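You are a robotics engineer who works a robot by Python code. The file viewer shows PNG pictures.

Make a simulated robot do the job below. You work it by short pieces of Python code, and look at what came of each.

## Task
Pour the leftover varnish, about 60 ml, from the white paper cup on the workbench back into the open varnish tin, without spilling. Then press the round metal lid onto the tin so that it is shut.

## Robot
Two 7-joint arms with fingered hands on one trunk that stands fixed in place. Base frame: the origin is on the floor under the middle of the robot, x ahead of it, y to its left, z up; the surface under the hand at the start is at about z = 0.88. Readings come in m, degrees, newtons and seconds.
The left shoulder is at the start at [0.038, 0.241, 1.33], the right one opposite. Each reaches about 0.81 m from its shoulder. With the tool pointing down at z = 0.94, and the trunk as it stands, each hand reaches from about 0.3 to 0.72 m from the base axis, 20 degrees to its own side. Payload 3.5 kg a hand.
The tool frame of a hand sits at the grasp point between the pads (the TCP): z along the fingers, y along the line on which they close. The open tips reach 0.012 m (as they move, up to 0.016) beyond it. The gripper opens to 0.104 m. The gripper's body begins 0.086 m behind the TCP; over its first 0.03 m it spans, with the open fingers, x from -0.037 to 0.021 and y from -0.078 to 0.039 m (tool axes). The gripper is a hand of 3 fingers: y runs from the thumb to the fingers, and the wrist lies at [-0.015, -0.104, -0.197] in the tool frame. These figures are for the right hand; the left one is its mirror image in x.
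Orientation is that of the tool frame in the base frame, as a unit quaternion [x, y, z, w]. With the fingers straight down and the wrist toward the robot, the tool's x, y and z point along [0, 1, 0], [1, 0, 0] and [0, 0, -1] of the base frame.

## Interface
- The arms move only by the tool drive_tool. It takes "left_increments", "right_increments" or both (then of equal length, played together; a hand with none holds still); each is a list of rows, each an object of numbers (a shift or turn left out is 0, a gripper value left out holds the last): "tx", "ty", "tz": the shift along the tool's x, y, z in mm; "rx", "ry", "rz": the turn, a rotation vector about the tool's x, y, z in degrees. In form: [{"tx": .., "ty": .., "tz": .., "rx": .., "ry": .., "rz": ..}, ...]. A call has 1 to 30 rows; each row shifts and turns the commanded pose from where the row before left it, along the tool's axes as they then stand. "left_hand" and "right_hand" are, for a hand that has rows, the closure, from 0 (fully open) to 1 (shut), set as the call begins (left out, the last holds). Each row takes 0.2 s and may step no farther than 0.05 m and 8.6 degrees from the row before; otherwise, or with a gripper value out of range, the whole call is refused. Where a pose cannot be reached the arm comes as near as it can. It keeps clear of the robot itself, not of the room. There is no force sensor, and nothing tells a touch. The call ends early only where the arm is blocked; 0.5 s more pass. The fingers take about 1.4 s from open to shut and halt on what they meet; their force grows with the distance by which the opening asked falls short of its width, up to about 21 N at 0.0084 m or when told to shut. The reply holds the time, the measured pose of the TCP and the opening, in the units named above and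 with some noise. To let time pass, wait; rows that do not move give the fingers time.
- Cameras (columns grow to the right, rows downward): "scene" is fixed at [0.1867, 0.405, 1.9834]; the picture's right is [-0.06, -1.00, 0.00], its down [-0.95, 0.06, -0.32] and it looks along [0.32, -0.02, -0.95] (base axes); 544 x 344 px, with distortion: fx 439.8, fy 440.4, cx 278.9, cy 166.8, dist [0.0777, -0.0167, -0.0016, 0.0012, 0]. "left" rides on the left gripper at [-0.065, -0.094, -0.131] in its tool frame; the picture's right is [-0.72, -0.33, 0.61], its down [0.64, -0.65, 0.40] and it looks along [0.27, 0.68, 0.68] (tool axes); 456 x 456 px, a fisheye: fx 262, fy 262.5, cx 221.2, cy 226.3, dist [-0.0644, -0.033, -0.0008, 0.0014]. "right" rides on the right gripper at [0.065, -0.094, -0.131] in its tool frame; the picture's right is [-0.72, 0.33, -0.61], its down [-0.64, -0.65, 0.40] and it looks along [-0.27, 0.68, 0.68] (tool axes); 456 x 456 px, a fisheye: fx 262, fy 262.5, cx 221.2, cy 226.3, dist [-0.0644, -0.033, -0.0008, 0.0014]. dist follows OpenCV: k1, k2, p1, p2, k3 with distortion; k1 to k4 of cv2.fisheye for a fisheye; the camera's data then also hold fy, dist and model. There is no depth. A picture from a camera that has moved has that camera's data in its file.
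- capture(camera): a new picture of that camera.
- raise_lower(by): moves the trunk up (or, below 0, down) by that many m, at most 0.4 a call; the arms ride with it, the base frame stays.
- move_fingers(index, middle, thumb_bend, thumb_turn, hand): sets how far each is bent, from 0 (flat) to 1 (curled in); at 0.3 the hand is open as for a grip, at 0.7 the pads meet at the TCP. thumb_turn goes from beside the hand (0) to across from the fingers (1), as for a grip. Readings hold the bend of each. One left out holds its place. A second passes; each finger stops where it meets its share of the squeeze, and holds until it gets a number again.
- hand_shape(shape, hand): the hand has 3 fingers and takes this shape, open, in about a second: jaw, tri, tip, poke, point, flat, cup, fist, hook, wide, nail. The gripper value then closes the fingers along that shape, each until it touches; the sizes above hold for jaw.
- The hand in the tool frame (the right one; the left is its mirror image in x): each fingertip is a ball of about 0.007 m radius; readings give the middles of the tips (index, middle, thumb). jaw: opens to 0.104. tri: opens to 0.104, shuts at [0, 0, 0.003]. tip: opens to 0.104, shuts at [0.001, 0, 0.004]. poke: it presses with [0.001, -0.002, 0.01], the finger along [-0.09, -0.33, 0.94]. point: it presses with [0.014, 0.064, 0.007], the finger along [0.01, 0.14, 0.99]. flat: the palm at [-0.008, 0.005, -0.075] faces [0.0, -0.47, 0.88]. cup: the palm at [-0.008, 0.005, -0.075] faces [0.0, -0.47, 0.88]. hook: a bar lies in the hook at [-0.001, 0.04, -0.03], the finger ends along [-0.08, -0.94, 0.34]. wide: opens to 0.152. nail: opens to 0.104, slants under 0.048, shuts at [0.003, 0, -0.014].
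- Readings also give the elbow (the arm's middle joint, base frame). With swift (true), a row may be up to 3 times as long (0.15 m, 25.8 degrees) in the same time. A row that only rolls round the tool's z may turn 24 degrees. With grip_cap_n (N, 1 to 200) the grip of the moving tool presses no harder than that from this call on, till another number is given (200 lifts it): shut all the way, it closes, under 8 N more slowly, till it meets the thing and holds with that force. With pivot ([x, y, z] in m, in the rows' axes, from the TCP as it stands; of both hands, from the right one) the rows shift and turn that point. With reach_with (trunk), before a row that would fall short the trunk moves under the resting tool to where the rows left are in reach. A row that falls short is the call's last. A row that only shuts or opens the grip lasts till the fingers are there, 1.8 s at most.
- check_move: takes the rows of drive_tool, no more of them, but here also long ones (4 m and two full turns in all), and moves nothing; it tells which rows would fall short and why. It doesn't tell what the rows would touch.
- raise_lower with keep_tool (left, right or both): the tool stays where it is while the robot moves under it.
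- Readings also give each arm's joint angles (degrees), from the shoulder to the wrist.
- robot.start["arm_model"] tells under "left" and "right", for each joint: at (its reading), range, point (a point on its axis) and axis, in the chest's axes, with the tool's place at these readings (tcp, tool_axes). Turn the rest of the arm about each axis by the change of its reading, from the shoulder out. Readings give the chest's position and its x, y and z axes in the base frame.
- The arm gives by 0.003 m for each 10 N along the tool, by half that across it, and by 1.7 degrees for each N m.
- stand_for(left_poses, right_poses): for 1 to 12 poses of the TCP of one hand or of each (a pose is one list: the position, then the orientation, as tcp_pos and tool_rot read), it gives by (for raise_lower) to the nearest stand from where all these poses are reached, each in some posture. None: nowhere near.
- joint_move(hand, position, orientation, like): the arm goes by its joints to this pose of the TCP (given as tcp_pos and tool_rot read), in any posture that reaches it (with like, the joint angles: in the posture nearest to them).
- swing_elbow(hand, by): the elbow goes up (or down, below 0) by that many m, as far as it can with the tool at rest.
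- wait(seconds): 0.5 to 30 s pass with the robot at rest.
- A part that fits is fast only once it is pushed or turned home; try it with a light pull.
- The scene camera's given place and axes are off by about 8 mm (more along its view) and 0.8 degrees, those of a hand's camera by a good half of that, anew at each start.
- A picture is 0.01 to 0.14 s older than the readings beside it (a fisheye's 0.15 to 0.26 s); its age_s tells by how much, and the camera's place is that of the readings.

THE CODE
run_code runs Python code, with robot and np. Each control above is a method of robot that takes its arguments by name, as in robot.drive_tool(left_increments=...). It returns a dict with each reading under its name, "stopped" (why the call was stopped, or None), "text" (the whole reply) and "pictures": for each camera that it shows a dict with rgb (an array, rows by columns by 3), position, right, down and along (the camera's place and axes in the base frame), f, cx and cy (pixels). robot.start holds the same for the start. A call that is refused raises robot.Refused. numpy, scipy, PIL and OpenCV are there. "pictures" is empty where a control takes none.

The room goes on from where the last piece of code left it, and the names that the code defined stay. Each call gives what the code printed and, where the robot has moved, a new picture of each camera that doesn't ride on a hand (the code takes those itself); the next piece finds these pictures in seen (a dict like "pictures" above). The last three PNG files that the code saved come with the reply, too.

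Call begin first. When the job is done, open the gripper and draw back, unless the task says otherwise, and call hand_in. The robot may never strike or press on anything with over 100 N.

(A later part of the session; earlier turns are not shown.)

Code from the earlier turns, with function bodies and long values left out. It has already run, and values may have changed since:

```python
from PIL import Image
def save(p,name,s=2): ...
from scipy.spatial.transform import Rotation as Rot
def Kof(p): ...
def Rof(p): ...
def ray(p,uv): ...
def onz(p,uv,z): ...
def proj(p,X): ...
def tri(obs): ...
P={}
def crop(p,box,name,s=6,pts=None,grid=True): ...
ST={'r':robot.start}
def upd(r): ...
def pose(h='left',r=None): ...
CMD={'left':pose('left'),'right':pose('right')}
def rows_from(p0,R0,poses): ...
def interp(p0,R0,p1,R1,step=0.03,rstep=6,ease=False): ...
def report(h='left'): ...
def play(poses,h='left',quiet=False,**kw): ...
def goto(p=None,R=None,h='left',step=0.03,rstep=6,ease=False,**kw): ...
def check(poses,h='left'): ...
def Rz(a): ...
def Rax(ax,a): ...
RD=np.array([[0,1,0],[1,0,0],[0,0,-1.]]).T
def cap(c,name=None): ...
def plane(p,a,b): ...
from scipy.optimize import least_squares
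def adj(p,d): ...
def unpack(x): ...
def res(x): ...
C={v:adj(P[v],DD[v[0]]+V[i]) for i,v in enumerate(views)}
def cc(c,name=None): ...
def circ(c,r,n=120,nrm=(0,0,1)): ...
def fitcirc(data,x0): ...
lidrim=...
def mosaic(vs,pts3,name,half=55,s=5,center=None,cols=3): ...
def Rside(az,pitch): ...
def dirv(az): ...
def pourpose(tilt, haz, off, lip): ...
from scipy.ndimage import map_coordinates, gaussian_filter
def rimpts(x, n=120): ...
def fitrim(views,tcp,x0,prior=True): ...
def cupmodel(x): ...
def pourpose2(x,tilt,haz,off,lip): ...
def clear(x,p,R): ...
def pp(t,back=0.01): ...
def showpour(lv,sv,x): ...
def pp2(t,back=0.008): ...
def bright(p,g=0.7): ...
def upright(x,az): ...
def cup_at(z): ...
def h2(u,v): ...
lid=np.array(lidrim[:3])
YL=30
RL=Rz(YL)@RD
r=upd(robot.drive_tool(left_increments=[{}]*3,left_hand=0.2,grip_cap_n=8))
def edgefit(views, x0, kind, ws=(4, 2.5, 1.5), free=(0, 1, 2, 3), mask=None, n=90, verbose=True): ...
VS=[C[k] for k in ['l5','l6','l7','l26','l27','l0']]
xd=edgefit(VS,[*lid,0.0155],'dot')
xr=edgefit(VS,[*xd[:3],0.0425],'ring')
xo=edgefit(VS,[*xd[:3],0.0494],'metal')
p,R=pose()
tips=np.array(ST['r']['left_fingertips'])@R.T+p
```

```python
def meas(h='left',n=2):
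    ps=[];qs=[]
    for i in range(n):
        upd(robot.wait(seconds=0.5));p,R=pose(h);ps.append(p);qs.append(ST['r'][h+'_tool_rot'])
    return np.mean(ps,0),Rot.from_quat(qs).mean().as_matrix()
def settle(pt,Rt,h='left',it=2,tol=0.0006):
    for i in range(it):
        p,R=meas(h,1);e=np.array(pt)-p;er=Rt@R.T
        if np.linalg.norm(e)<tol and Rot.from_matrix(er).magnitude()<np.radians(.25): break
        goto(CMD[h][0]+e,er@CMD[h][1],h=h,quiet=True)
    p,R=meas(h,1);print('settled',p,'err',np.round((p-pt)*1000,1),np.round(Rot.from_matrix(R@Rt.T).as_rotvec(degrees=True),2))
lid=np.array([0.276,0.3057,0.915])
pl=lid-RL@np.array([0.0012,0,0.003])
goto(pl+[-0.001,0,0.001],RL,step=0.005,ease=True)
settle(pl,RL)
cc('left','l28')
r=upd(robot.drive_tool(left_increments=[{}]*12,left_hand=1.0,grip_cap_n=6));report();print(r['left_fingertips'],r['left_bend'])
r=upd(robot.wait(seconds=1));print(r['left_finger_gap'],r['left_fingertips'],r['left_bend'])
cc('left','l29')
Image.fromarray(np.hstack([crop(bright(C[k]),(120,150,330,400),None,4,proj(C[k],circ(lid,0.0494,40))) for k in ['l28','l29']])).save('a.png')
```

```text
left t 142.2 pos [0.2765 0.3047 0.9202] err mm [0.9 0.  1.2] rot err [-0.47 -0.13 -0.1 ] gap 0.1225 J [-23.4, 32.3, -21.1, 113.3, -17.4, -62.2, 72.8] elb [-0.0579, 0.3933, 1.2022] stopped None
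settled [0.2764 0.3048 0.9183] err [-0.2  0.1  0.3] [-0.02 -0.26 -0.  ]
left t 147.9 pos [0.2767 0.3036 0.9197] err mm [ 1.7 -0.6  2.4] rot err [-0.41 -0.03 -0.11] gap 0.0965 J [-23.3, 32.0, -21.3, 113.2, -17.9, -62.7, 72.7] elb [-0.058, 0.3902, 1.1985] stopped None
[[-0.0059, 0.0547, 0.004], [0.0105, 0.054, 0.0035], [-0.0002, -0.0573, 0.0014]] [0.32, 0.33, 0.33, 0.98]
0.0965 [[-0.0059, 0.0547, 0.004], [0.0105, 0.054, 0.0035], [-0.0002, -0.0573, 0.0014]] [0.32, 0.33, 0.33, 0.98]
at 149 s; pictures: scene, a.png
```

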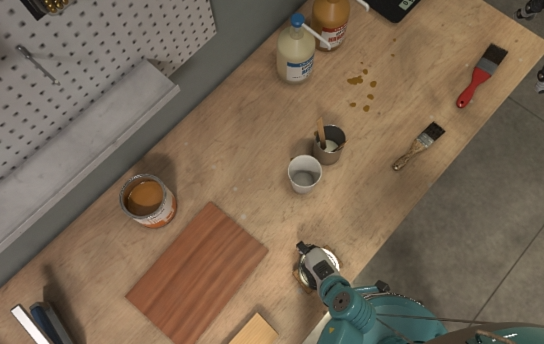

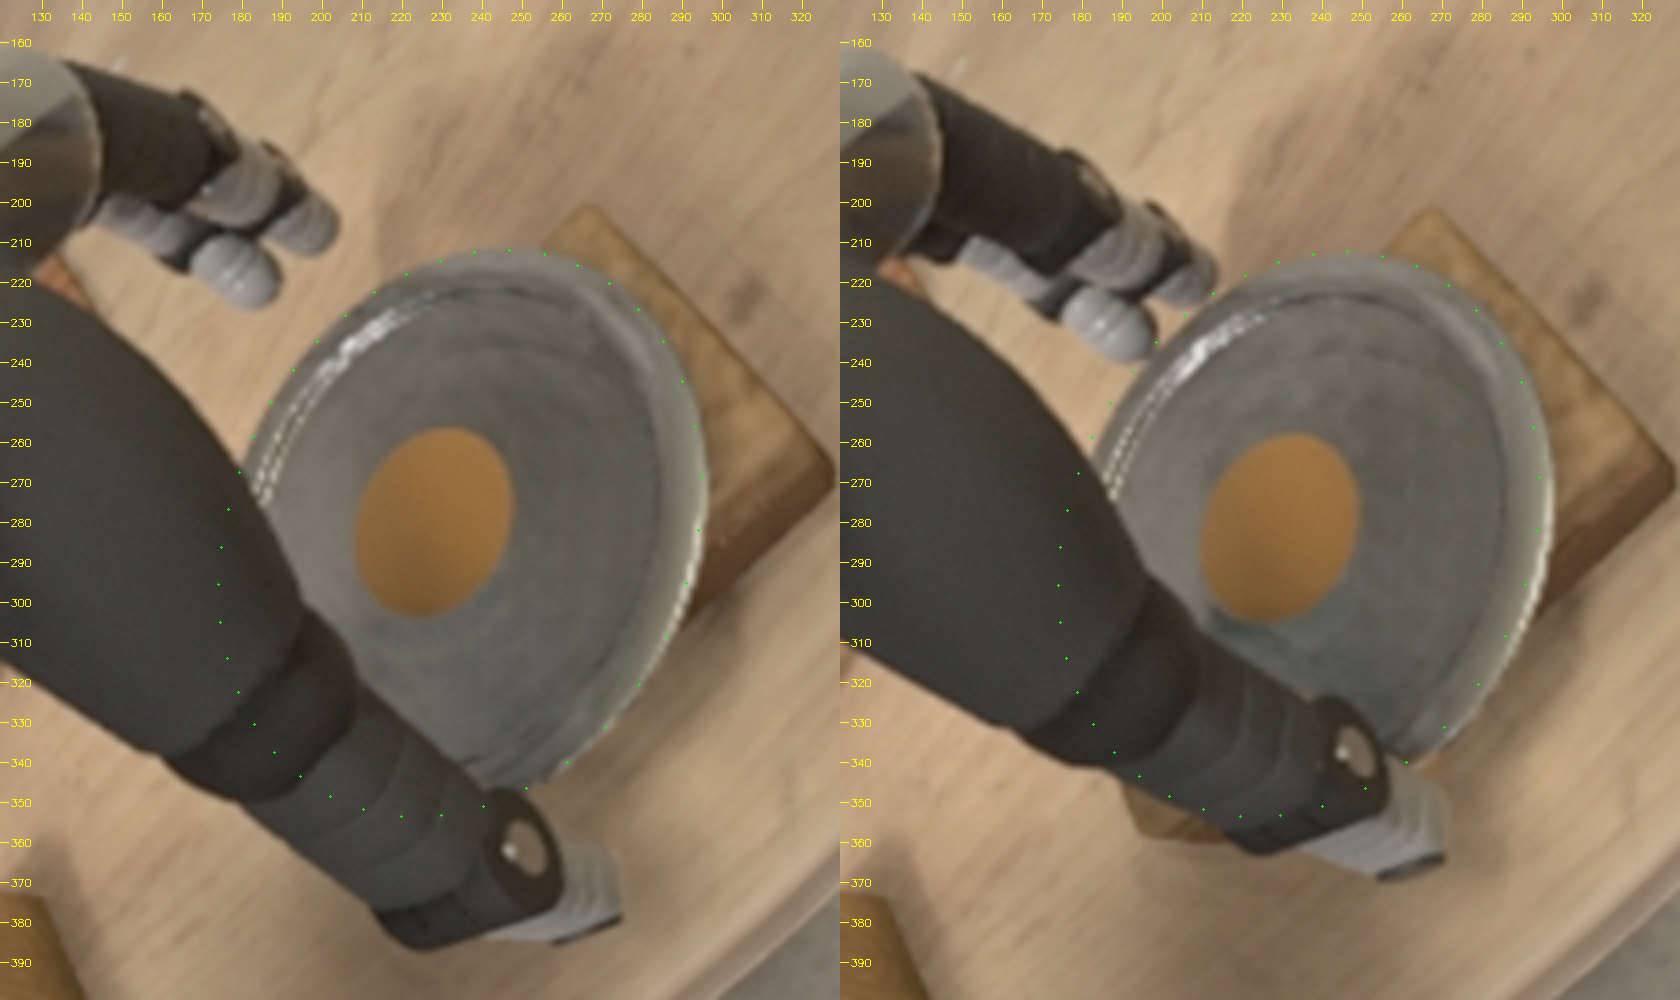

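```python
goto(CMD['left'][0]+[0,0,0.012],step=0.002)
r=upd(robot.wait(seconds=1.5));report();print(r['left_fingertips'],r['left_bend'])
cc('left','l30')
Image.fromarray(np.hstack([crop(bright(C[k]),(120,150,330,400),None,4) for k in ['l29','l30']])).save('a.png')
```

```text
left t 150.8 pos [0.2763 0.3031 0.9309] err mm [ 1.3 -1.1  1.6] rot err [-0.47 -0.13 -0.2 ] gap 0.0809 J [-23.8, 32.4, -20.8, 115.7, -17.4, -64.4, 72.0] elb [-0.0609, 0.3937, 1.2041] stopped None
left t 152.6 pos [0.2763 0.303  0.9308] err mm [ 1.3 -1.2  1.5] rot err [-0.47 -0.13 -0.2 ] gap 0.0259 J [-23.8, 32.4, -20.8, 115.7, -17.4, -64.4, 72.0] elb [-0.0609, 0.3937, 1.2041] stopped None
[[-0.007, 0.0176, 0.0036], [0.0109, 0.016, 0.0052], [-0.0001, -0.0264, 0.003]] [0.61, 0.64, 0.57, 1.0]
at 153 s; pictures: scene, a.png
```

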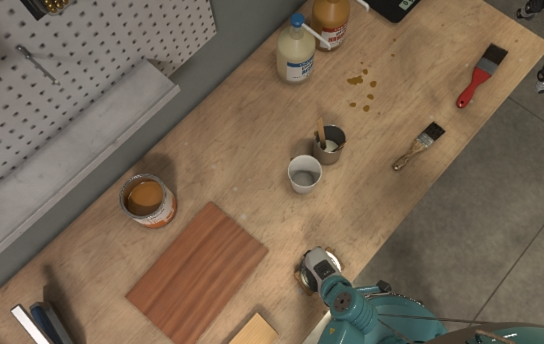

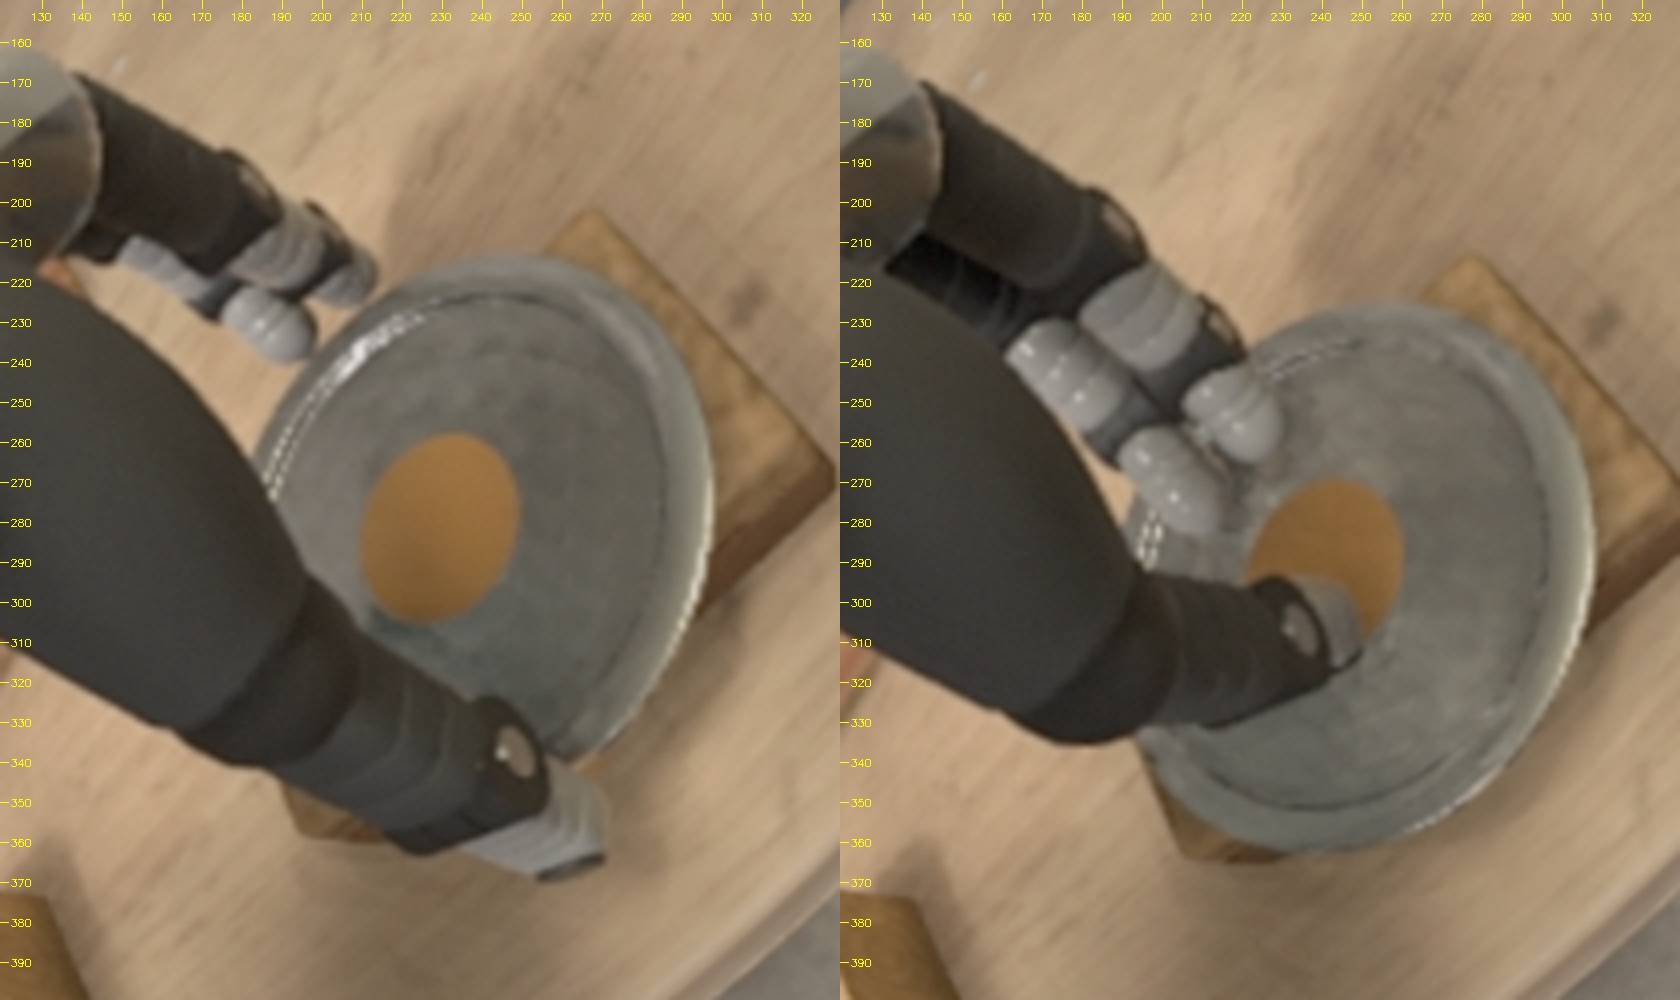

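```python
goto(CMD['left'][0]+[0,0,0.012],step=0.004)
r=upd(robot.drive_tool(left_increments=[{}]*6,left_hand=0.2,grip_cap_n=10));print(r['left_finger_gap'],r['left_fingertips'],r['left_shape'])
upd(robot.wait(seconds=1));report()
cc('left','l31')
xd2=edgefit([C['l31']],xd,'dot',free=(0,1),ws=(6,3,1.5))
xo2=edgefit([C['l31']],[*xd2[:2],*xo[2:4]],'metal',free=(0,1))
for k in ['l27','l28','l29']: 
    edgefit([C[k]],xd,'dot',free=(0,1));edgefit([C[k]],xd,'dot',free=(0,1,2))
crop(bright(C['l31']),(150,160,350,400),'a.png',5,np.r_[proj(C['l31'],circ(xo2[:3],xo2[3],40)),proj(C['l31'],circ(xd2[:3],xd2[3],20))])
p,R=P['l29']['tcp']
pts=[]
for t in [[-0.0059,0.0547,0.004],[0.0105,0.054,0.0035],[-0.0002,-0.0573,0.0014]]:
    for s in np.arange(0,0.03,0.003): pts.append(p+R@(np.array(t)-[0,0,s]))
a=crop(bright(C['l29']),(150,180,240,270),None,10,proj(C['l29'],np.array(pts)))
bb=crop(bright(C['l29']),(200,295,290,385),None,10,proj(C['l29'],np.array(pts)))
Image.fromarray(np.hstack([a,bb])).save('b.png')
```

```text
left t 154.6 pos [0.2764 0.3037 0.9413] err mm [ 1.4 -0.5 -0. ] rot err [-0.47 -0.13 -0.2 ] gap 0.0 J [-24.0, 33.9, -20.9, 118.2, -16.5, -66.4, 72.3] elb [-0.0589, 0.4031, 1.2068] stopped None
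0.1214 [[-0.0058, 0.0664, -0.0026], [0.0104, 0.0677, -0.0012], [0.0001, -0.0679, -0.0031]] wide
left t 157.5 pos [0.2766 0.3037 0.9412] err mm [ 1.6 -0.5 -0.1] rot err [-0.47 -0.13 -0.2 ] gap 0.1214 J [-24.0, 33.9, -20.9, 118.2, -16.5, -66.4, 72.2] elb [-0.0589, 0.4031, 1.2068] stopped None
dot [0.2689 0.3013 0.9148 0.0158 0.     0.    ] n [90] med 0.31
metal [0.2686 0.3017 0.9149 0.0494 0.     0.    ] n [64] med 0.2
dot [0.2761 0.3054 0.9148 0.0158 0.     0.    ] n [90] med 0.39
dot [0.2753 0.3036 0.9178 0.0158 0.     0.    ] n [90] med 0.1
dot [0.2764 0.304  0.9148 0.0158 0.     0.    ] n [90] med 0.5
dot [0.2751 0.3017 0.9183 0.0158 0.     0.    ] n [90] med 0.1
dot [0.2752 0.3028 0.9148 0.0158 0.     0.    ] n [90] med 0.38
dot [0.2742 0.3009 0.9174 0.0158 0.     0.    ] n [90] med 0.1
at 158 s; pictures: scene, a.png, b.png
```

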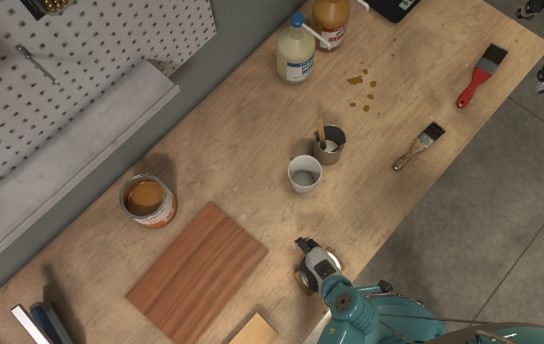

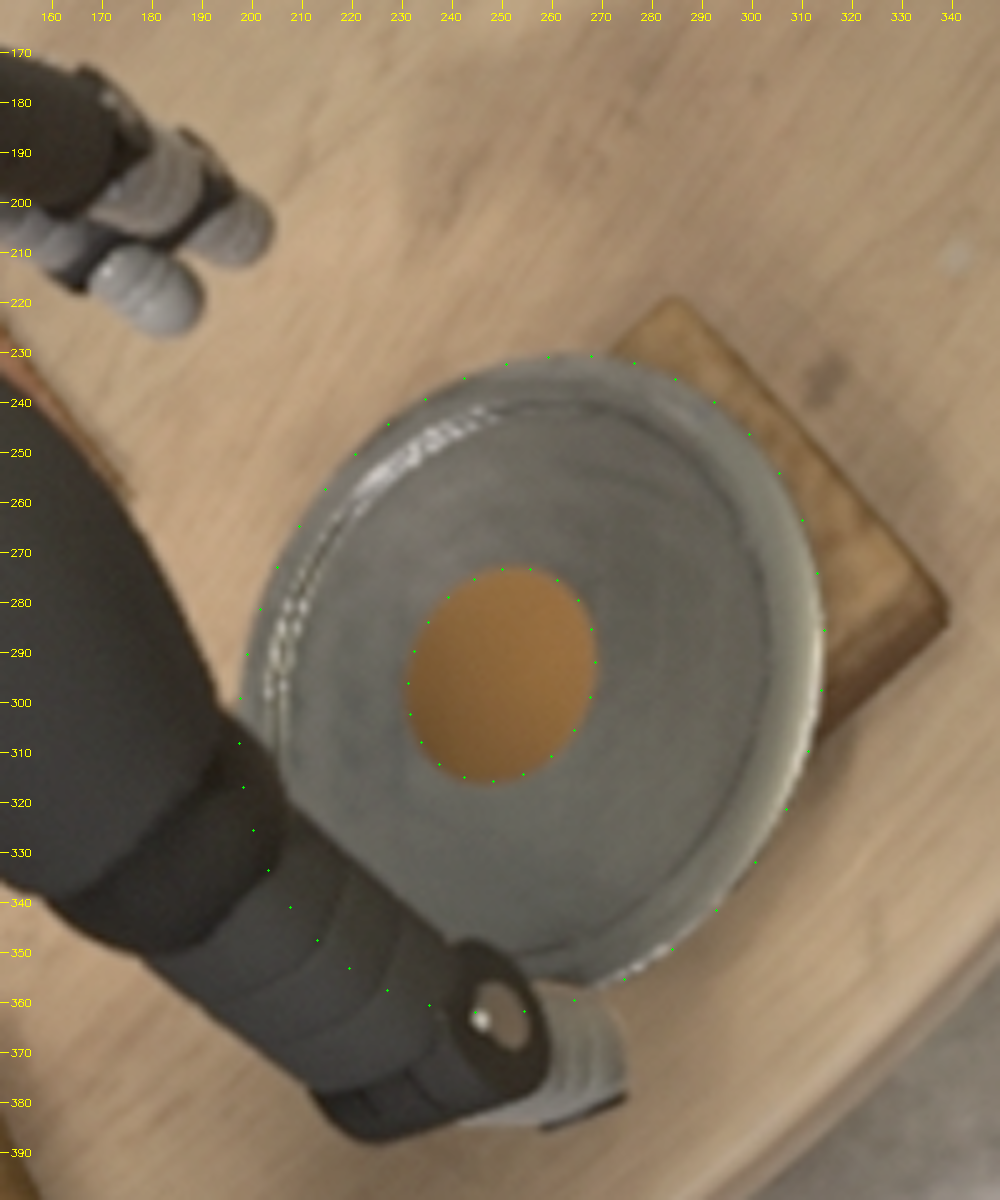

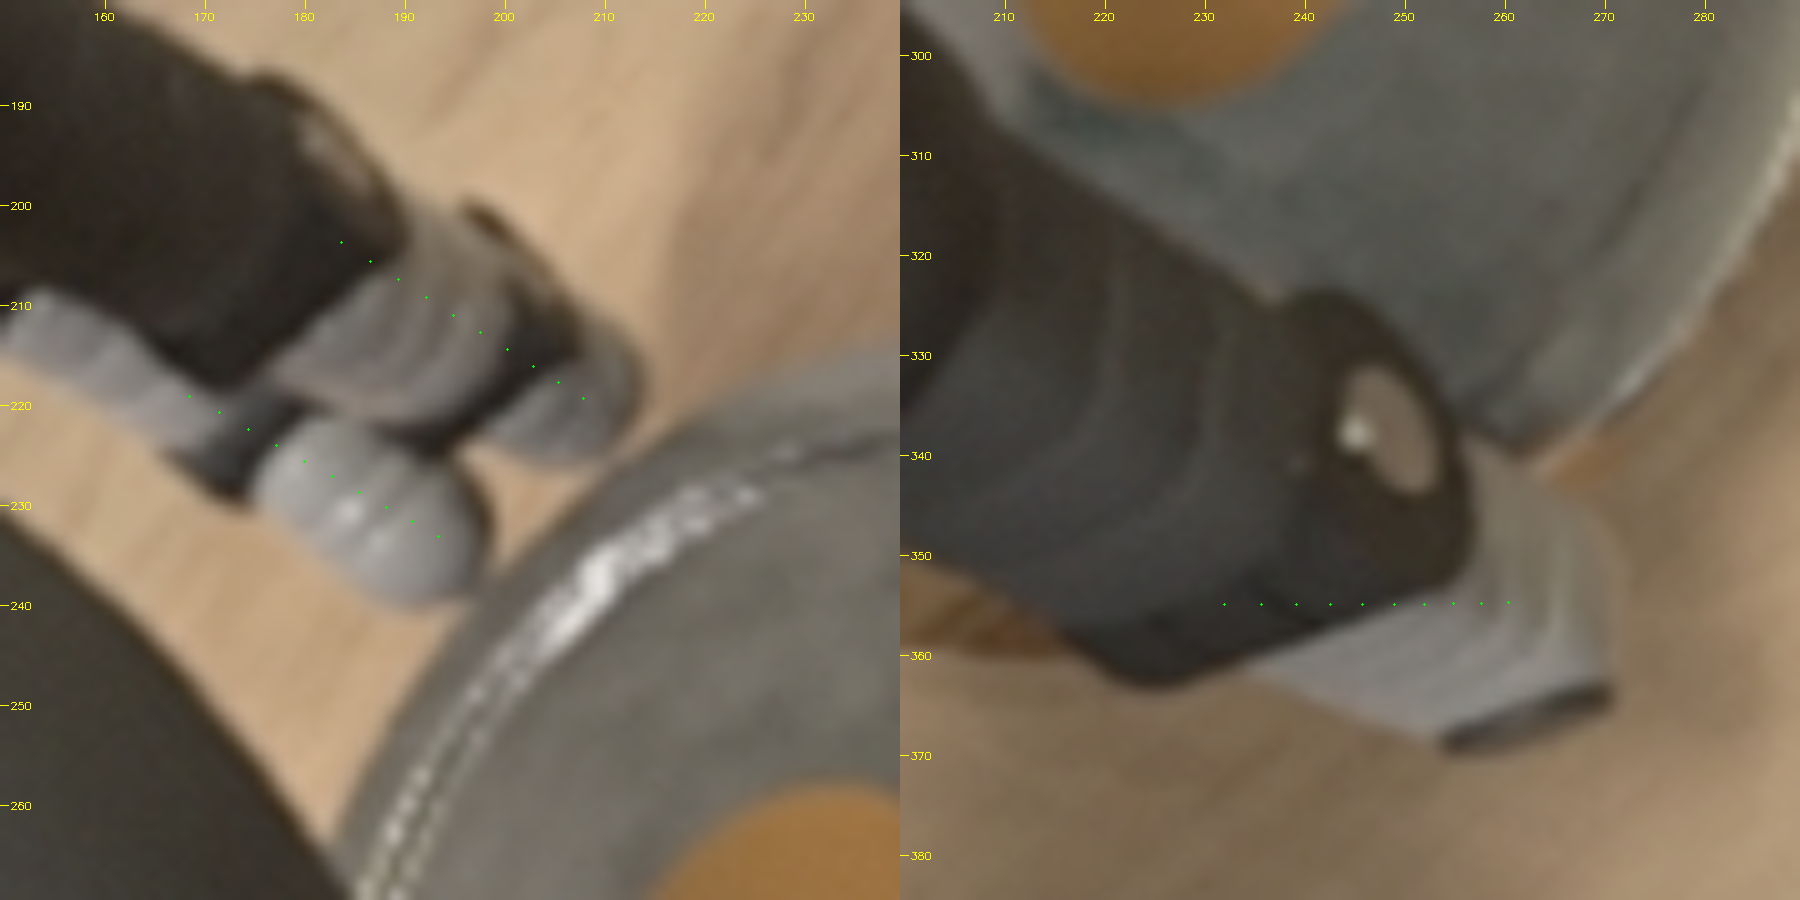

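```python
lid=np.array([0.2687,0.3012,0.915])
RL2=Rax(dirv(YL-90),2)@RL
print(RL2)
pl=lid-RL2@np.array([0.0012,-0.0005,0])+[0,0,-0.002]
goto(pl+[-0.001,0,0.012],RL2,step=0.008,ease=True,quiet=True)
goto(pl+[-0.001,0,0.000],RL2,step=0.004,ease=True)
settle(pl,RL2)
cc('left','l32')
r=upd(robot.drive_tool(left_increments=[{}]*12,left_hand=1.0,grip_cap_n=6));report();print(r['left_fingertips'],r['left_bend'])
r=upd(robot.wait(seconds=1));print(r['left_finger_gap'],r['left_fingertips'],r['left_bend'])
cc('left','l33')
Image.fromarray(np.hstack([crop(bright(C[k]),(120,150,330,400),None,4,proj(C[k],circ(lid,0.0494,40))) for k in ['l32','l33']])).save('a.png')
```

```text
[[-0.5     0.8655  0.0302]
 [ 0.866   0.4997  0.0174]
 [ 0.      0.0349 -0.9994]]
left t 160.0 pos [0.2707 0.301  0.9123] err mm [ 2.   0.6 -0.7] rot err [-0.24 -0.16  0.09] gap 0.1214 J [-24.7, 30.9, -22.2, 112.1, -22.8, -60.6, 75.5] elb [-0.0631, 0.3843, 1.2004] stopped None
settled [0.2703 0.301  0.9144] err [0.6 0.6 1.4] [ 0.17 -0.14  0.1 ]
left t 165.6 pos [0.2702 0.3009 0.9149] err mm [ 1.9 -0.5  2.3] rot err [-0.3  -0.2   0.09] gap 0.0966 J [-24.7, 30.8, -22.2, 112.1, -23.0, -61.0, 75.3] elb [-0.0658, 0.3853, 1.2019] stopped None
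[[-0.0057, 0.0527, 0.0031], [0.0108, 0.0526, 0.0034], [-0.0001, -0.062, 0.0011]] [0.35, 0.35, 0.29, 0.97]
0.0966 [[-0.0057, 0.0527, 0.0031], [0.0108, 0.0526, 0.0034], [-0.0001, -0.062, 0.0011]] [0.35, 0.35, 0.29, 0.97]
at 167 s; pictures: scene, a.png
```

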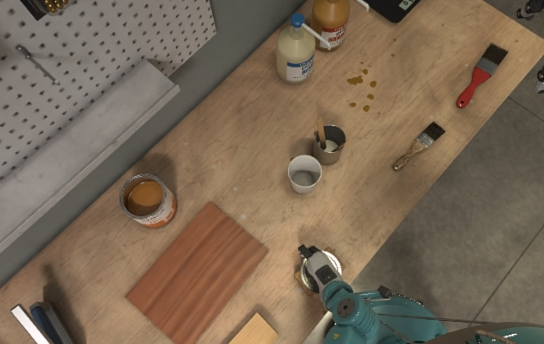

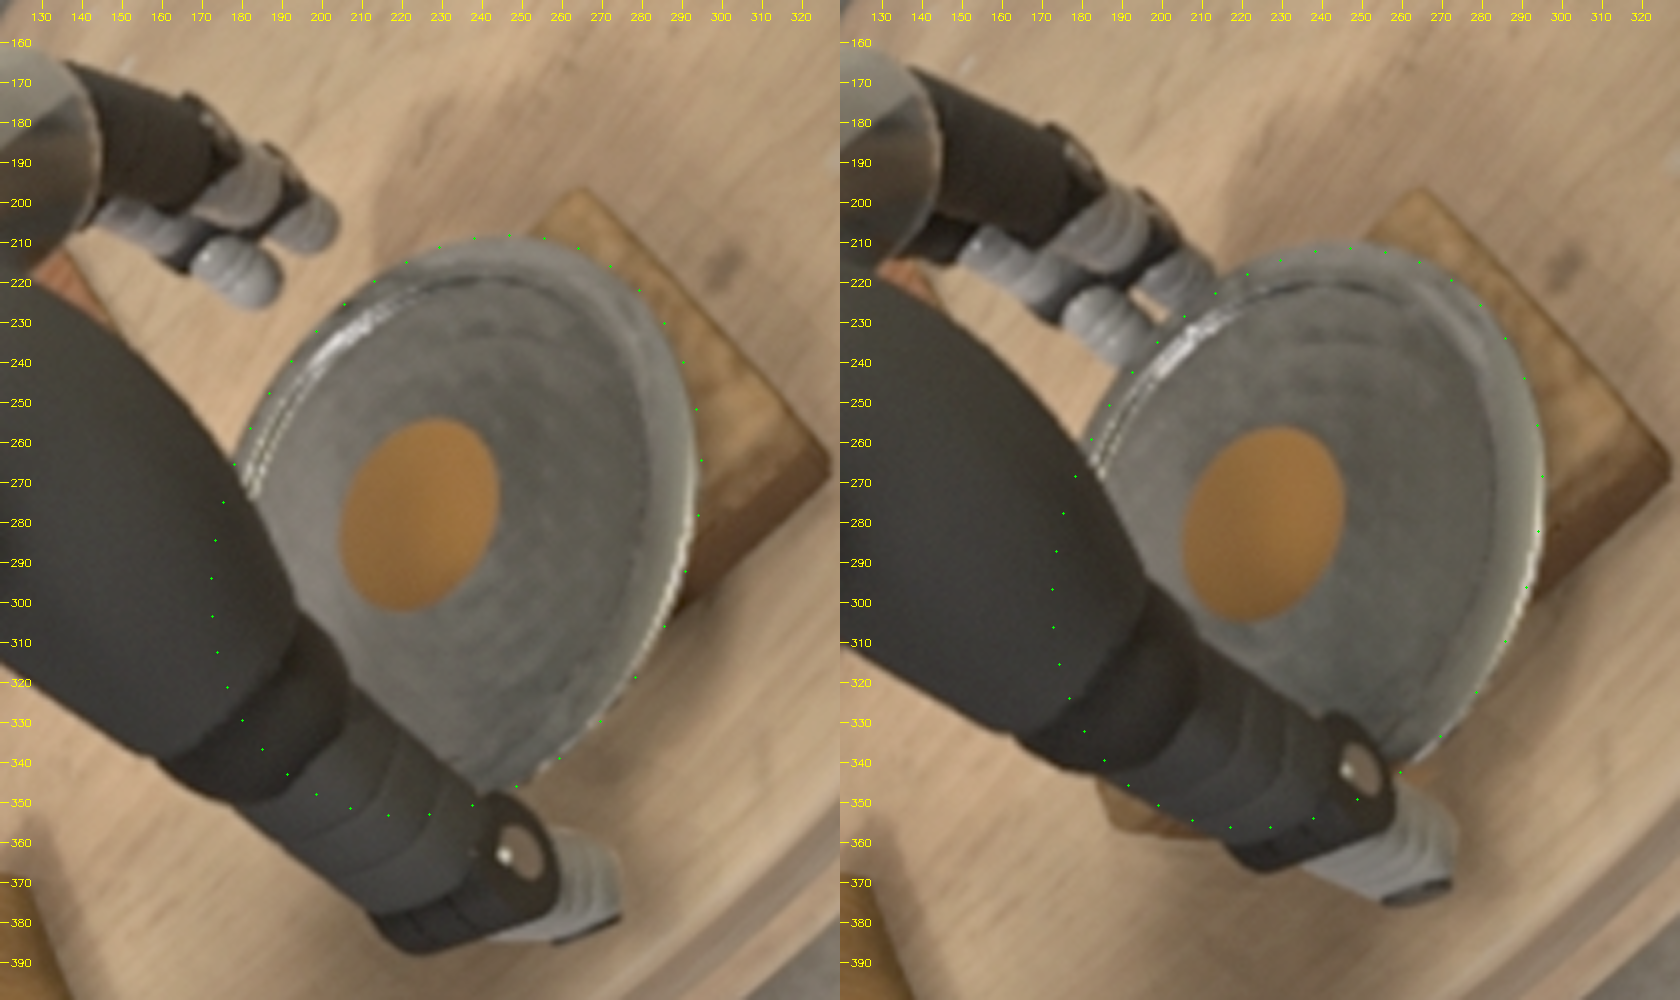

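```python
goto(CMD['left'][0]+[0,0,0.008],step=0.002)
r=upd(robot.wait(seconds=1));report();print(r['left_fingertips'],r['left_bend'])
cc('left','l34')
Image.fromarray(np.hstack([crop(bright(C[k]),(120,150,330,400),None,4) for k in ['l33','l34']])).save('a.png')
```

```text
left t 168.1 pos [0.2696 0.3005 0.9213] err mm [ 1.3 -0.9  0.7] rot err [-0.41 -0.4   0.08] gap 0.0882 J [-25.3, 31.2, -21.8, 114.0, -22.7, -62.1, 74.8] elb [-0.0685, 0.3882, 1.2027] stopped None
left t 169.1 pos [0.2696 0.3005 0.9215] err mm [ 1.3 -0.9  0.9] rot err [-0.41 -0.4   0.08] gap 0.0758 J [-25.3, 31.2, -21.8, 114.0, -22.7, -62.1, 74.8] elb [-0.0685, 0.3882, 1.2027] stopped None
[[-0.0055, 0.0372, 0.0056], [0.011, 0.0409, 0.0042], [0.0004, -0.0429, 0.005]] [0.46, 0.44, 0.37, 0.99]
at 169 s; pictures: scene, a.png
```

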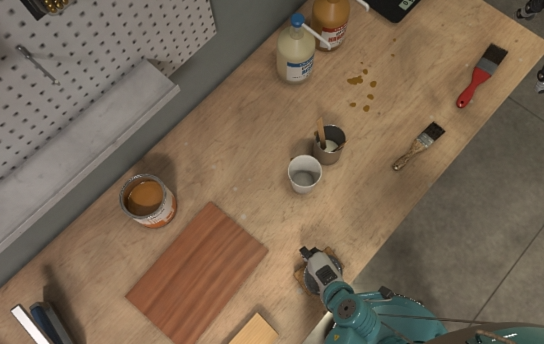

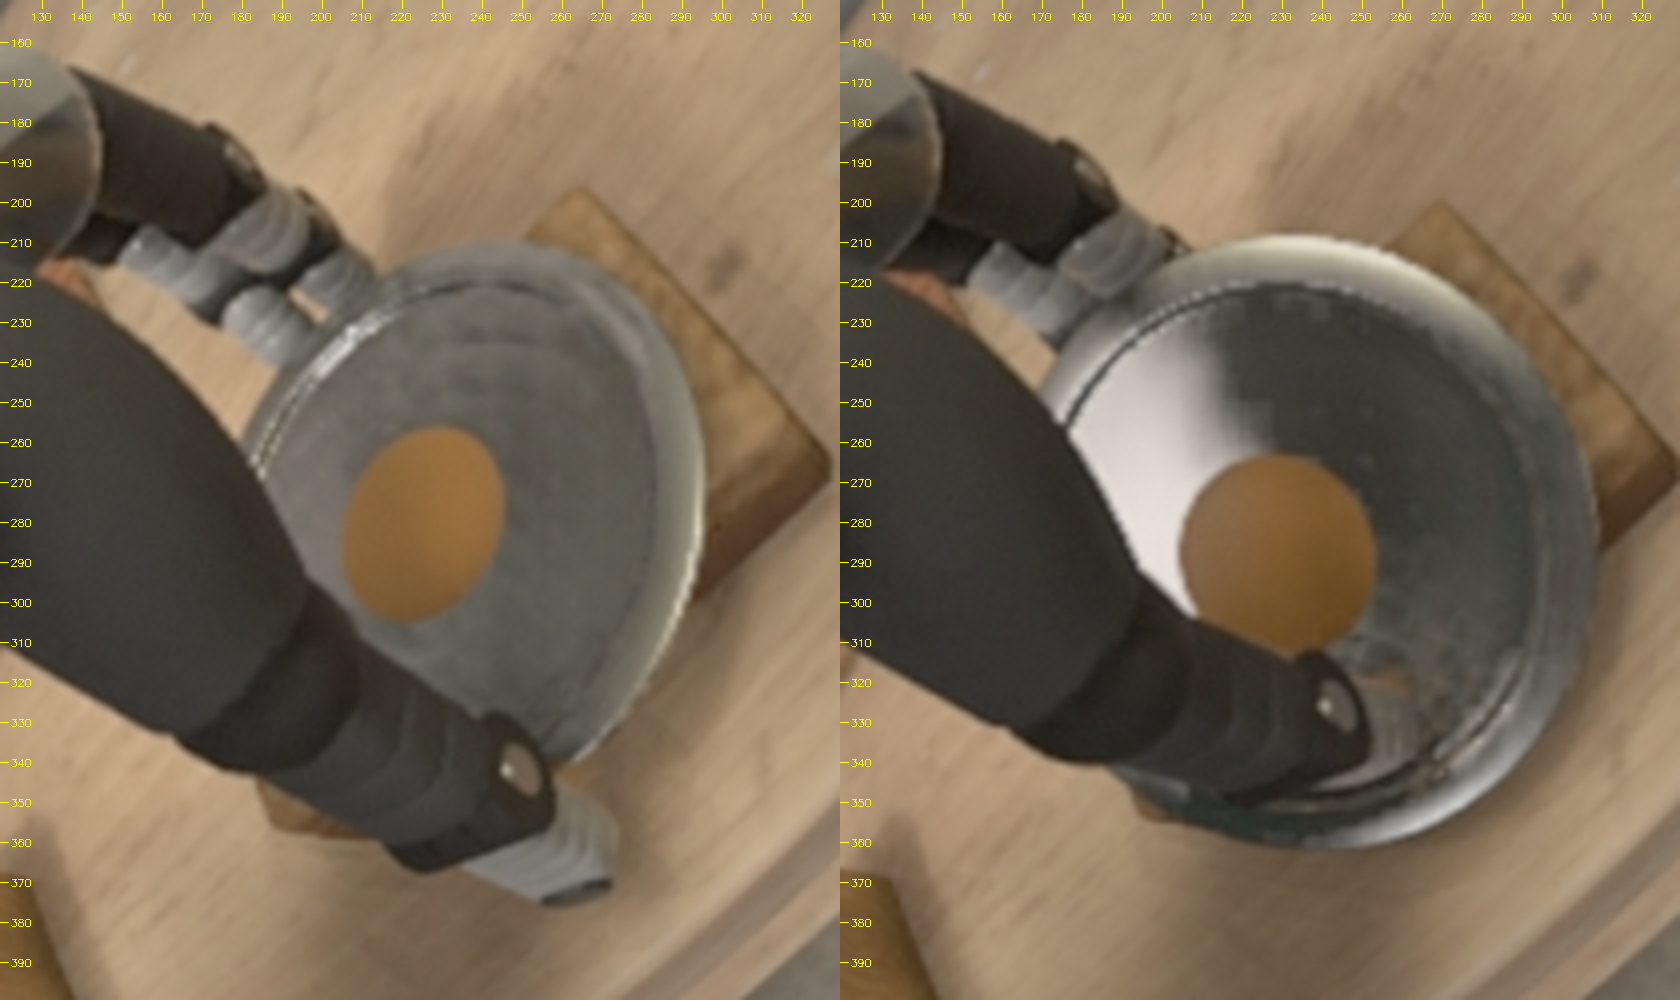

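```python
r=upd(robot.wait(seconds=0.5));print(r['left_finger_gap'],r['left_fingertips'],r['left_bend'])
cc('left','l35');cc('scene','s13')
x0=[*(lid+[-0.008,-0.005,0.003]),0.0494,-0.27,-0.15]
def manfit(v,pts,x0,free):
    x=np.array(x0,float)
    def f(y):
        xx=x.copy();xx[free]=y;out=[]
        for (rad,dz),pp_ in pts:
            nrm=np.array([xx[4],xx[5],1]);nrm/=np.linalg.norm(nrm)
            q=proj(v,circ(xx[:3]+dz*nrm,rad,1500,nrm))
            for u in pp_:
                i=np.argmin(np.linalg.norm(q-u,axis=1));t=q[(i+1)%1500]-q[i-1];t/=np.linalg.norm(t);out.append((np.array(u)-q[i])@np.array([-t[1],t[0]]))
        return np.array(out)
    s=least_squares(f,x[free],diff_step=1e-4,x_scale=np.array([.01,.01,.01,.01,.2,.2])[free]);x[free]=s.x;print(x,np.sqrt((s.fun**2).mean()));return x
xt=manfit(C['l34'],[((0.0494,0),[(235,208),(309.5,285),(245,362),(170,248),(285,227),(290,342),(200,213),(205,353)]),((0.016,0.0015),[(204.5,287),(254,290),(230,263),(228,313)])],x0,[0,1,2,4,5])
nrm=np.array([xt[4],xt[5],1]);nrm/=np.linalg.norm(nrm)
bc=np.array([0.2751,0.3062,0.91]);bn=dirv(35.5)
print('tilt',np.degrees(np.arccos(nrm[2])),'az',np.degrees(np.arctan2(nrm[1],nrm[0])),'centre along block normal',(xt[:3]-bc)@bn,'along block',(xt[:3]-bc)@dirv(125.5))
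q=circ(xt[:3],.0494,72,nrm);print('low',q[q[:,2].argmin()],(q[q[:,2].argmin()]-bc)@bn,'high',q[q[:,2].argmax()],(q[q[:,2].argmax()]-bc)@bn)
p,R=pose();tips=np.array(r['left_fingertips'])@R.T+p;print(tips,(tips-bc)@bn,'above lid plane',(tips-xt[:3])@nrm)
a=crop(bright(C['l35']),(120,150,350,400),None,4,proj(C['l35'],q))
bb=crop(C['s13'],(270,215,370,315),None,10,proj(C['s13'],q[::2]))
Image.fromarray(np.hstack([a,bb])).save('a.png')
```

```text
0.0604 [[-0.0065, 0.0329, 0.0041], [0.0109, 0.037, 0.0035], [0.0007, -0.0378, 0.0044]] [0.5, 0.47, 0.45, 0.99]
[ 0.2597  0.2931  0.9259  0.0494 -0.463  -0.2562] 0.9831657756025355
tilt 27.88439695559453 az -151.04427877149422 centre along block normal -0.02012969210613133 along block -0.001777227469635633
low [0.2211 0.2727 0.9028] -0.06339777156508013 high [0.2984 0.3134 0.949 ] 0.02313838735281748
[[0.3014 0.3113 0.9187]
 [0.2962 0.3284 0.9195]
 [0.2367 0.2821 0.9156]] [ 0.0244  0.0301 -0.0452] above lid plane [-0.0275 -0.0286  0.0028]
at 170 s; pictures: scene, a.png
```

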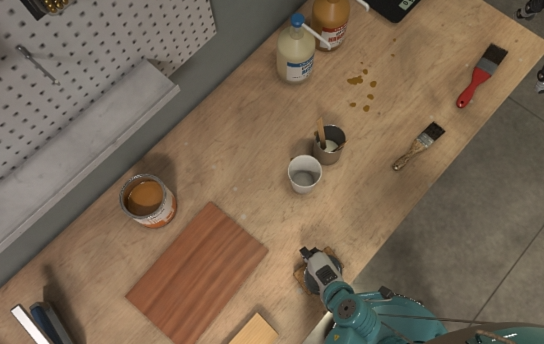

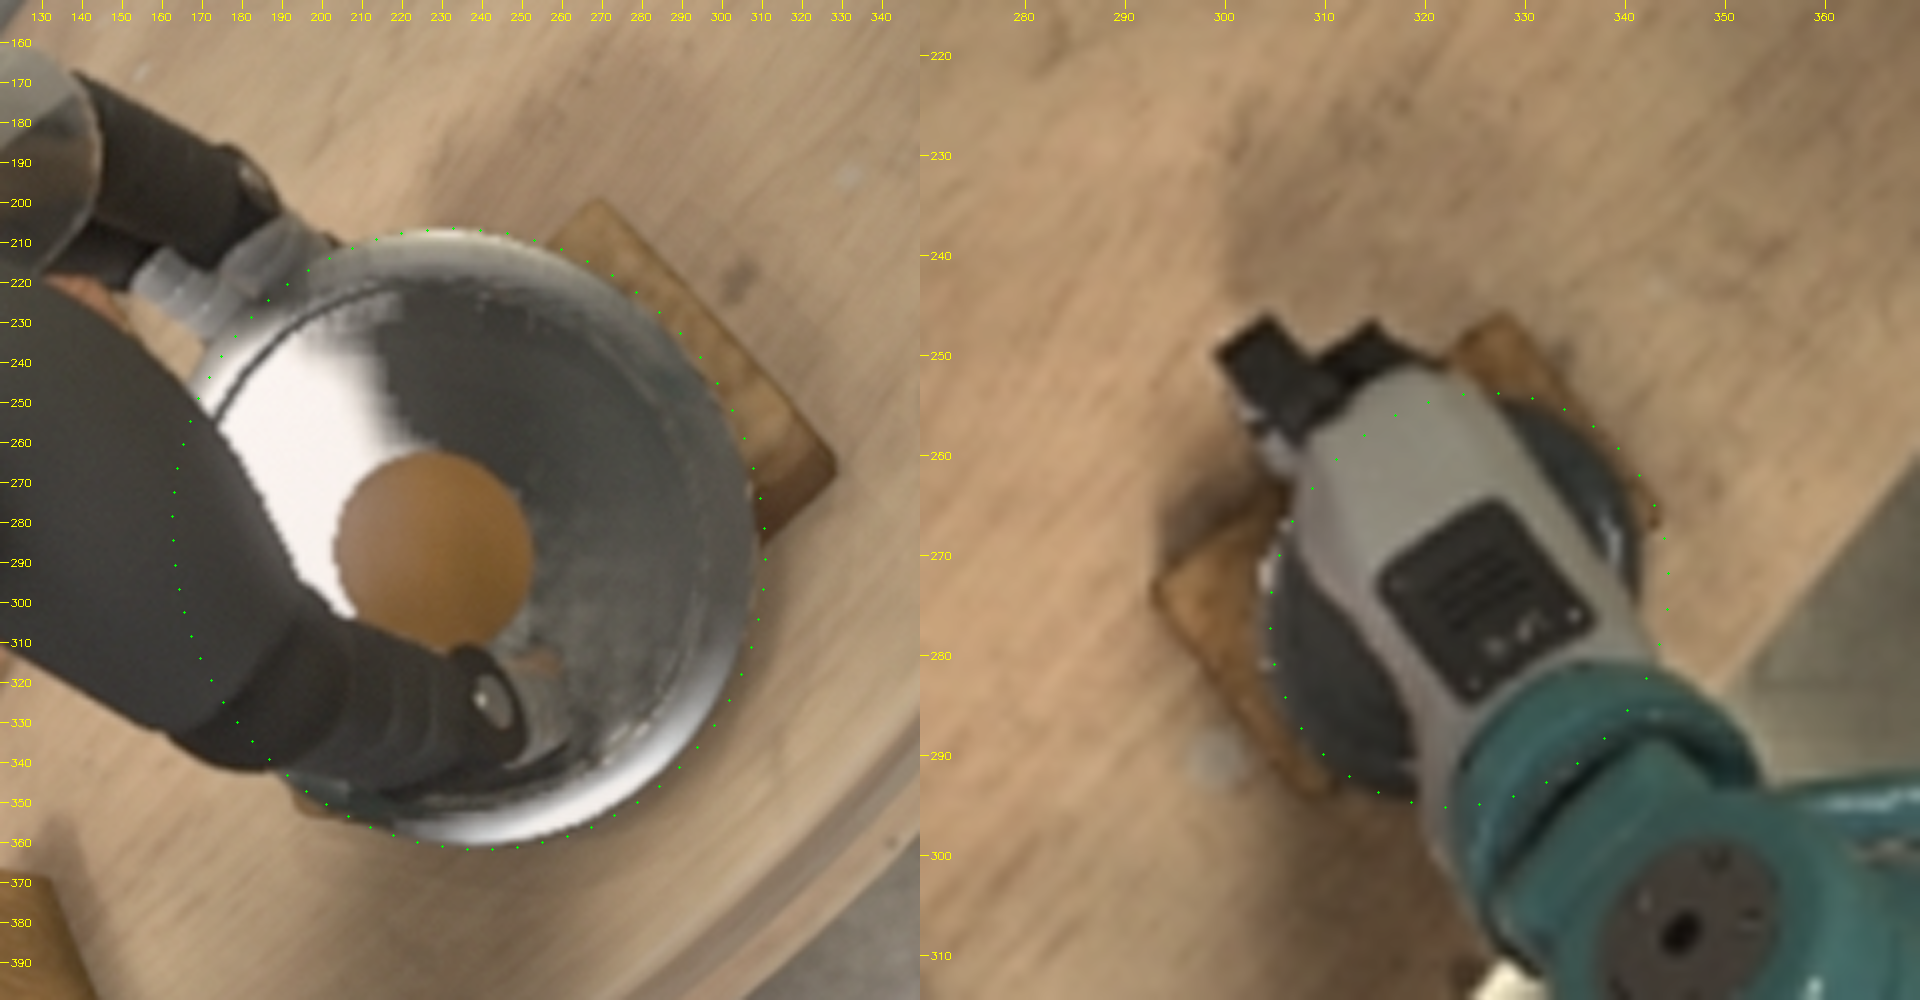

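```python
r=upd(robot.move_fingers(index=0.18,middle=0.18,hand='left'));print(r['left_fingertips'],r['left_bend'],r['left_shape'])
cc('left','l36')
goto(CMD['left'][0]+0.005*bn+[0,0,0.014],step=0.002)
upd(robot.wait(seconds=0.5));print(ST['r']['left_fingertips'])
cc('left','l37')
Image.fromarray(np.hstack([crop(bright(C[k]),(120,150,340,400),None,4) for k in ['l36','l37']])).save('a.png')
```

```text
[[-0.0062, 0.0487, 0.0031], [0.0109, 0.0529, 0.003], [0.0, -0.034, 0.0027]] [0.38, 0.35, 0.49, 1.0] fingers
left t 173.3 pos [0.2758 0.3033 0.9354] err mm [ 3.4 -1.   0.8] rot err [-0.41 -0.4   0.08] gap 0.0877 J [-25.1, 32.2, -20.9, 116.6, -20.7, -64.0, 73.3] elb [-0.0657, 0.3953, 1.2072] stopped None
[[-0.0081, 0.0738, -0.0053], [0.0106, 0.0764, 0.0005], [0.0, -0.034, 0.0027]]
at 174 s; pictures: scene, a.png
```

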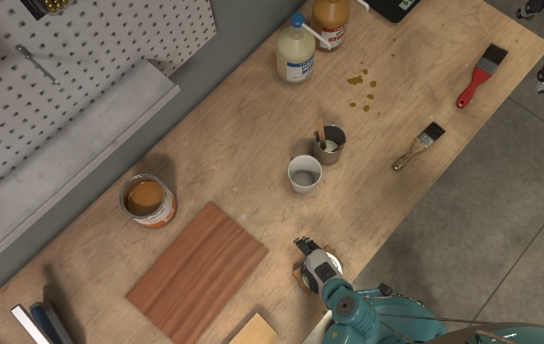

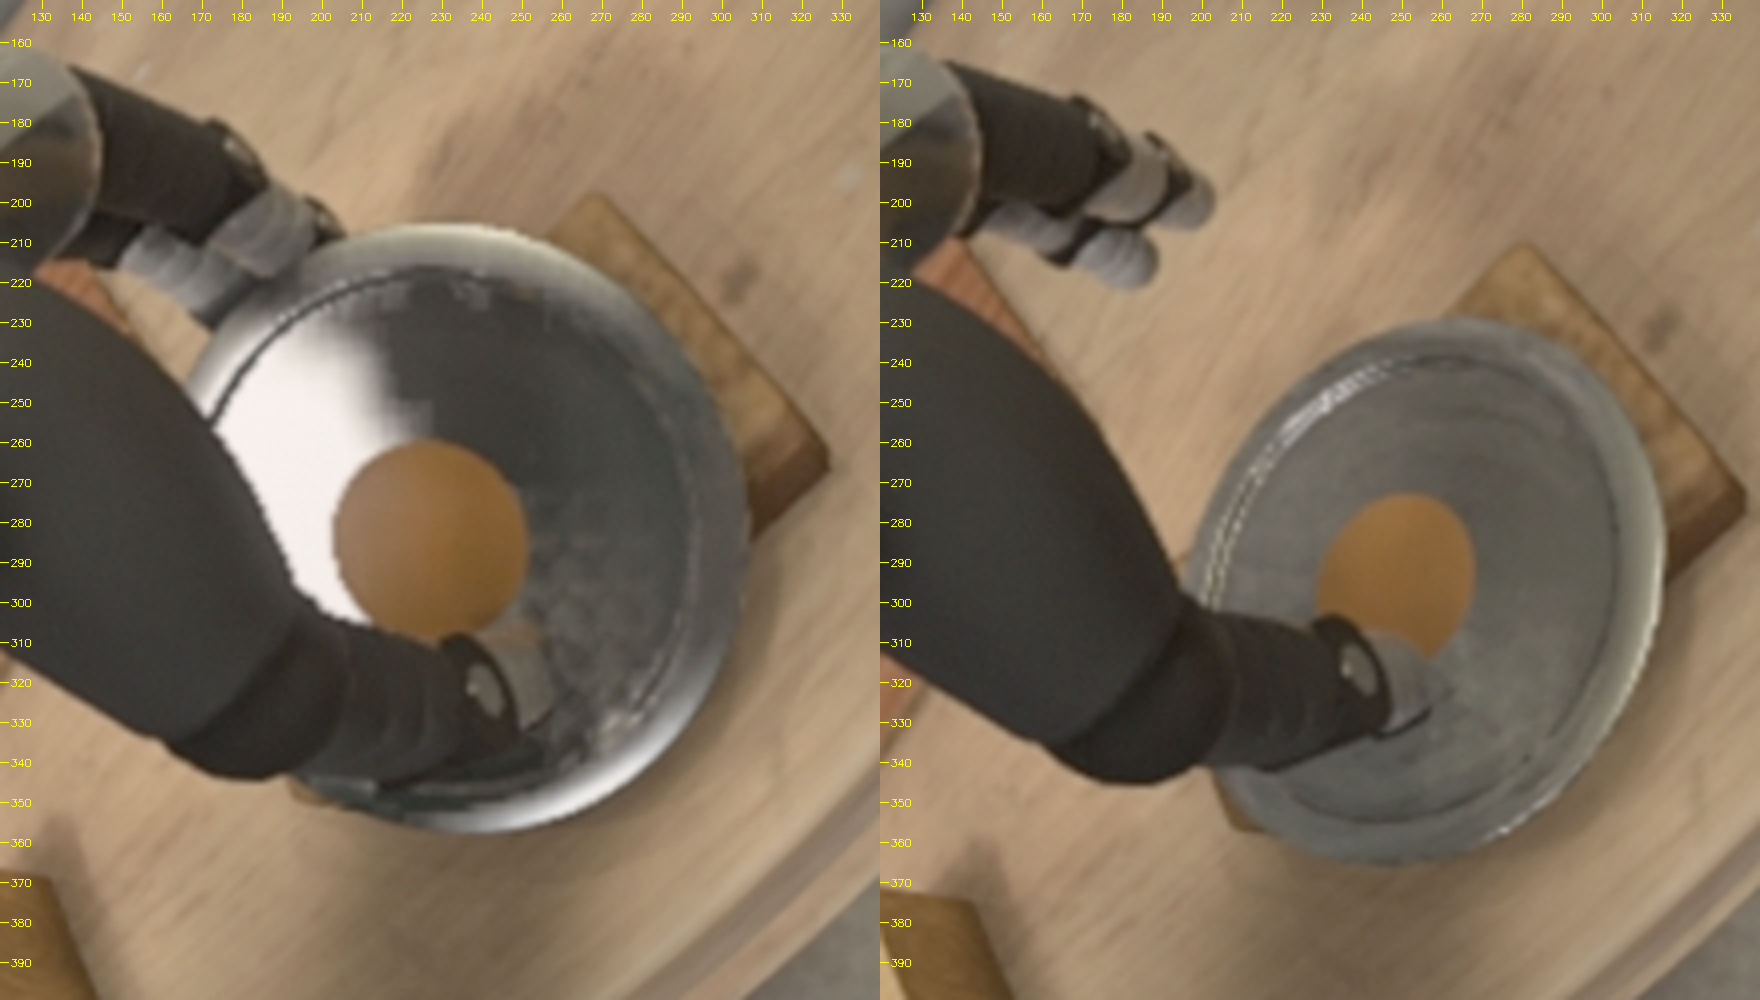

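```python
goto(CMD['left'][0]+[0.0,0.0,0.05],step=0.01,ease=True)
def toolray(v,uv):
    p,R=P[v]['tcp'];return R.T@(C[v]['position']-p),R.T@ray(C[v],uv)
D_=[('l33',(249.5,341.5),(0,-0.062,0.0011)),('l29',(249,337.5),(0,-0.0573,0.0014)),('l32',(250,362),(0,-0.068,-0.003)),('l37',(239.5,319),(0,-0.034,0.0027)),('l9',(249.5,340),(0,-0.0595,0.002)),('l10',(241,327),(0,-0.038,0.003))]
for xo_ in [-0.007,-0.009,-0.011,-0.013]:
    out=[]
    for v,uv,t in D_:
        o,d=toolray(v,uv);J=o+d*(xo_-o[0])/d[0];dv=np.array(t)-J
        out.append((v,np.round(J[1:]*1000,1).tolist(),round(np.hypot(*dv[1:])*1000,1),round(np.degrees(np.arctan2(-dv[1],dv[2])))))
    print(xo_,out)
r=upd(robot.drive_tool(left_increments=[{}],grip_cap_n=20))
ims=[]
for f_,t_ in [(0.3,0.3),(0.22,0.38),(0.15,0.45),(0.08,0.52)]:
    robot.move_fingers(index=f_,middle=f_,thumb_bend=t_,hand='left');r=upd(robot.wait(seconds=1));print(f_,t_,r['left_fingertips'],r['left_bend'],r['left_finger_gap'])
    p=cc('left','t%d'%len(ims));ims.append(crop(bright(p),(130,150,290,400),None,3))
Image.fromarray(np.hstack(ims)).save('a.png')
```

```text
left t 175.7 pos [0.2743 0.3049 0.9836] err mm [ 1.9  0.6 -1. ] rot err [-0.41 -0.4   0.08] gap 0.0951 J [-26.3, 35.7, -18.7, 127.2, -16.4, -72.2, 70.7] elb [-0.0675, 0.4062, 1.2133] stopped None
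-0.007 [('l33', [-51.9, -18.0], np.float64(21.6), 28), ('l29', [-50.4, -15.5], np.float64(18.2), 22), ('l32', [-65.8, -27.5], np.float64(24.6), 5), ('l37', [-41.4, -23.0], np.float64(26.7), -16), ('l9', [-50.3, -16.1], np.float64(20.3), 27), ('l10', [-42.9, -18.9], np.float64(22.4), -13)]
-0.009 [('l33', [-53.2, -21.8], np.float64(24.6), 21), ('l29', [-51.9, -19.4], np.float64(21.5), 15), ('l32', [-66.7, -31.0], np.float64(28.1), 3), ('l37', [-43.2, -26.8], np.float64(30.9), -17), ('l9', [-51.6, -20.0], np.float64(23.3), 20), ('l10', [-44.5, -22.6], np.float64(26.4), -14)]
-0.011 [('l33', [-54.6, -25.7], np.float64(27.8), 16), ('l29', [-53.3, -23.3], np.float64(25.0), 9), ('l32', [-67.7, -34.6], np.float64(31.6), 1), ('l37', [-45.0, -30.6], np.float64(35.1), -18), ('l9', [-53.0, -23.8], np.float64(26.6), 14), ('l10', [-46.1, -26.4], np.float64(30.5), -15)]
-0.013 [('l33', [-55.9, -29.6], np.float64(31.3), 11), ('l29', [-54.7, -27.2], np.float64(28.7), 5), ('l32', [-68.6, -38.1], np.float64(35.1), -1), ('l37', [-46.8, -34.4], np.float64(39.3), -19), ('l9', [-54.4, -27.7], np.float64(30.1), 10), ('l10', [-47.8, -30.1], np.float64(34.5), -16)]
0.3 0.3 [[-0.0061, 0.0576, 0.003], [0.0115, 0.0589, 0.0042], [0.0028, -0.0586, 0.0019]] [0.3, 0.3, 0.3, 0.99] 0.1019
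0.22 0.38 [[-0.0064, 0.0701, -0.0023], [0.011, 0.0733, 0.0018], [0.002, -0.0485, 0.0034]] [0.22, 0.22, 0.35, 0.99] 0.1043
0.15 0.45 [[-0.0091, 0.0798, -0.008], [0.0113, 0.0842, -0.0024], [0.0012, -0.0557, 0.0014]] [0.15, 0.15, 0.33, 1.0] 0.1204
0.08 0.52 [[-0.0104, 0.0881, -0.0145], [0.0112, 0.0949, -0.0086], [0.0008, -0.0504, 0.0039]] [0.08, 0.08, 0.33, 1.0] 0.1251
at 184 s; pictures: scene, a.png
```

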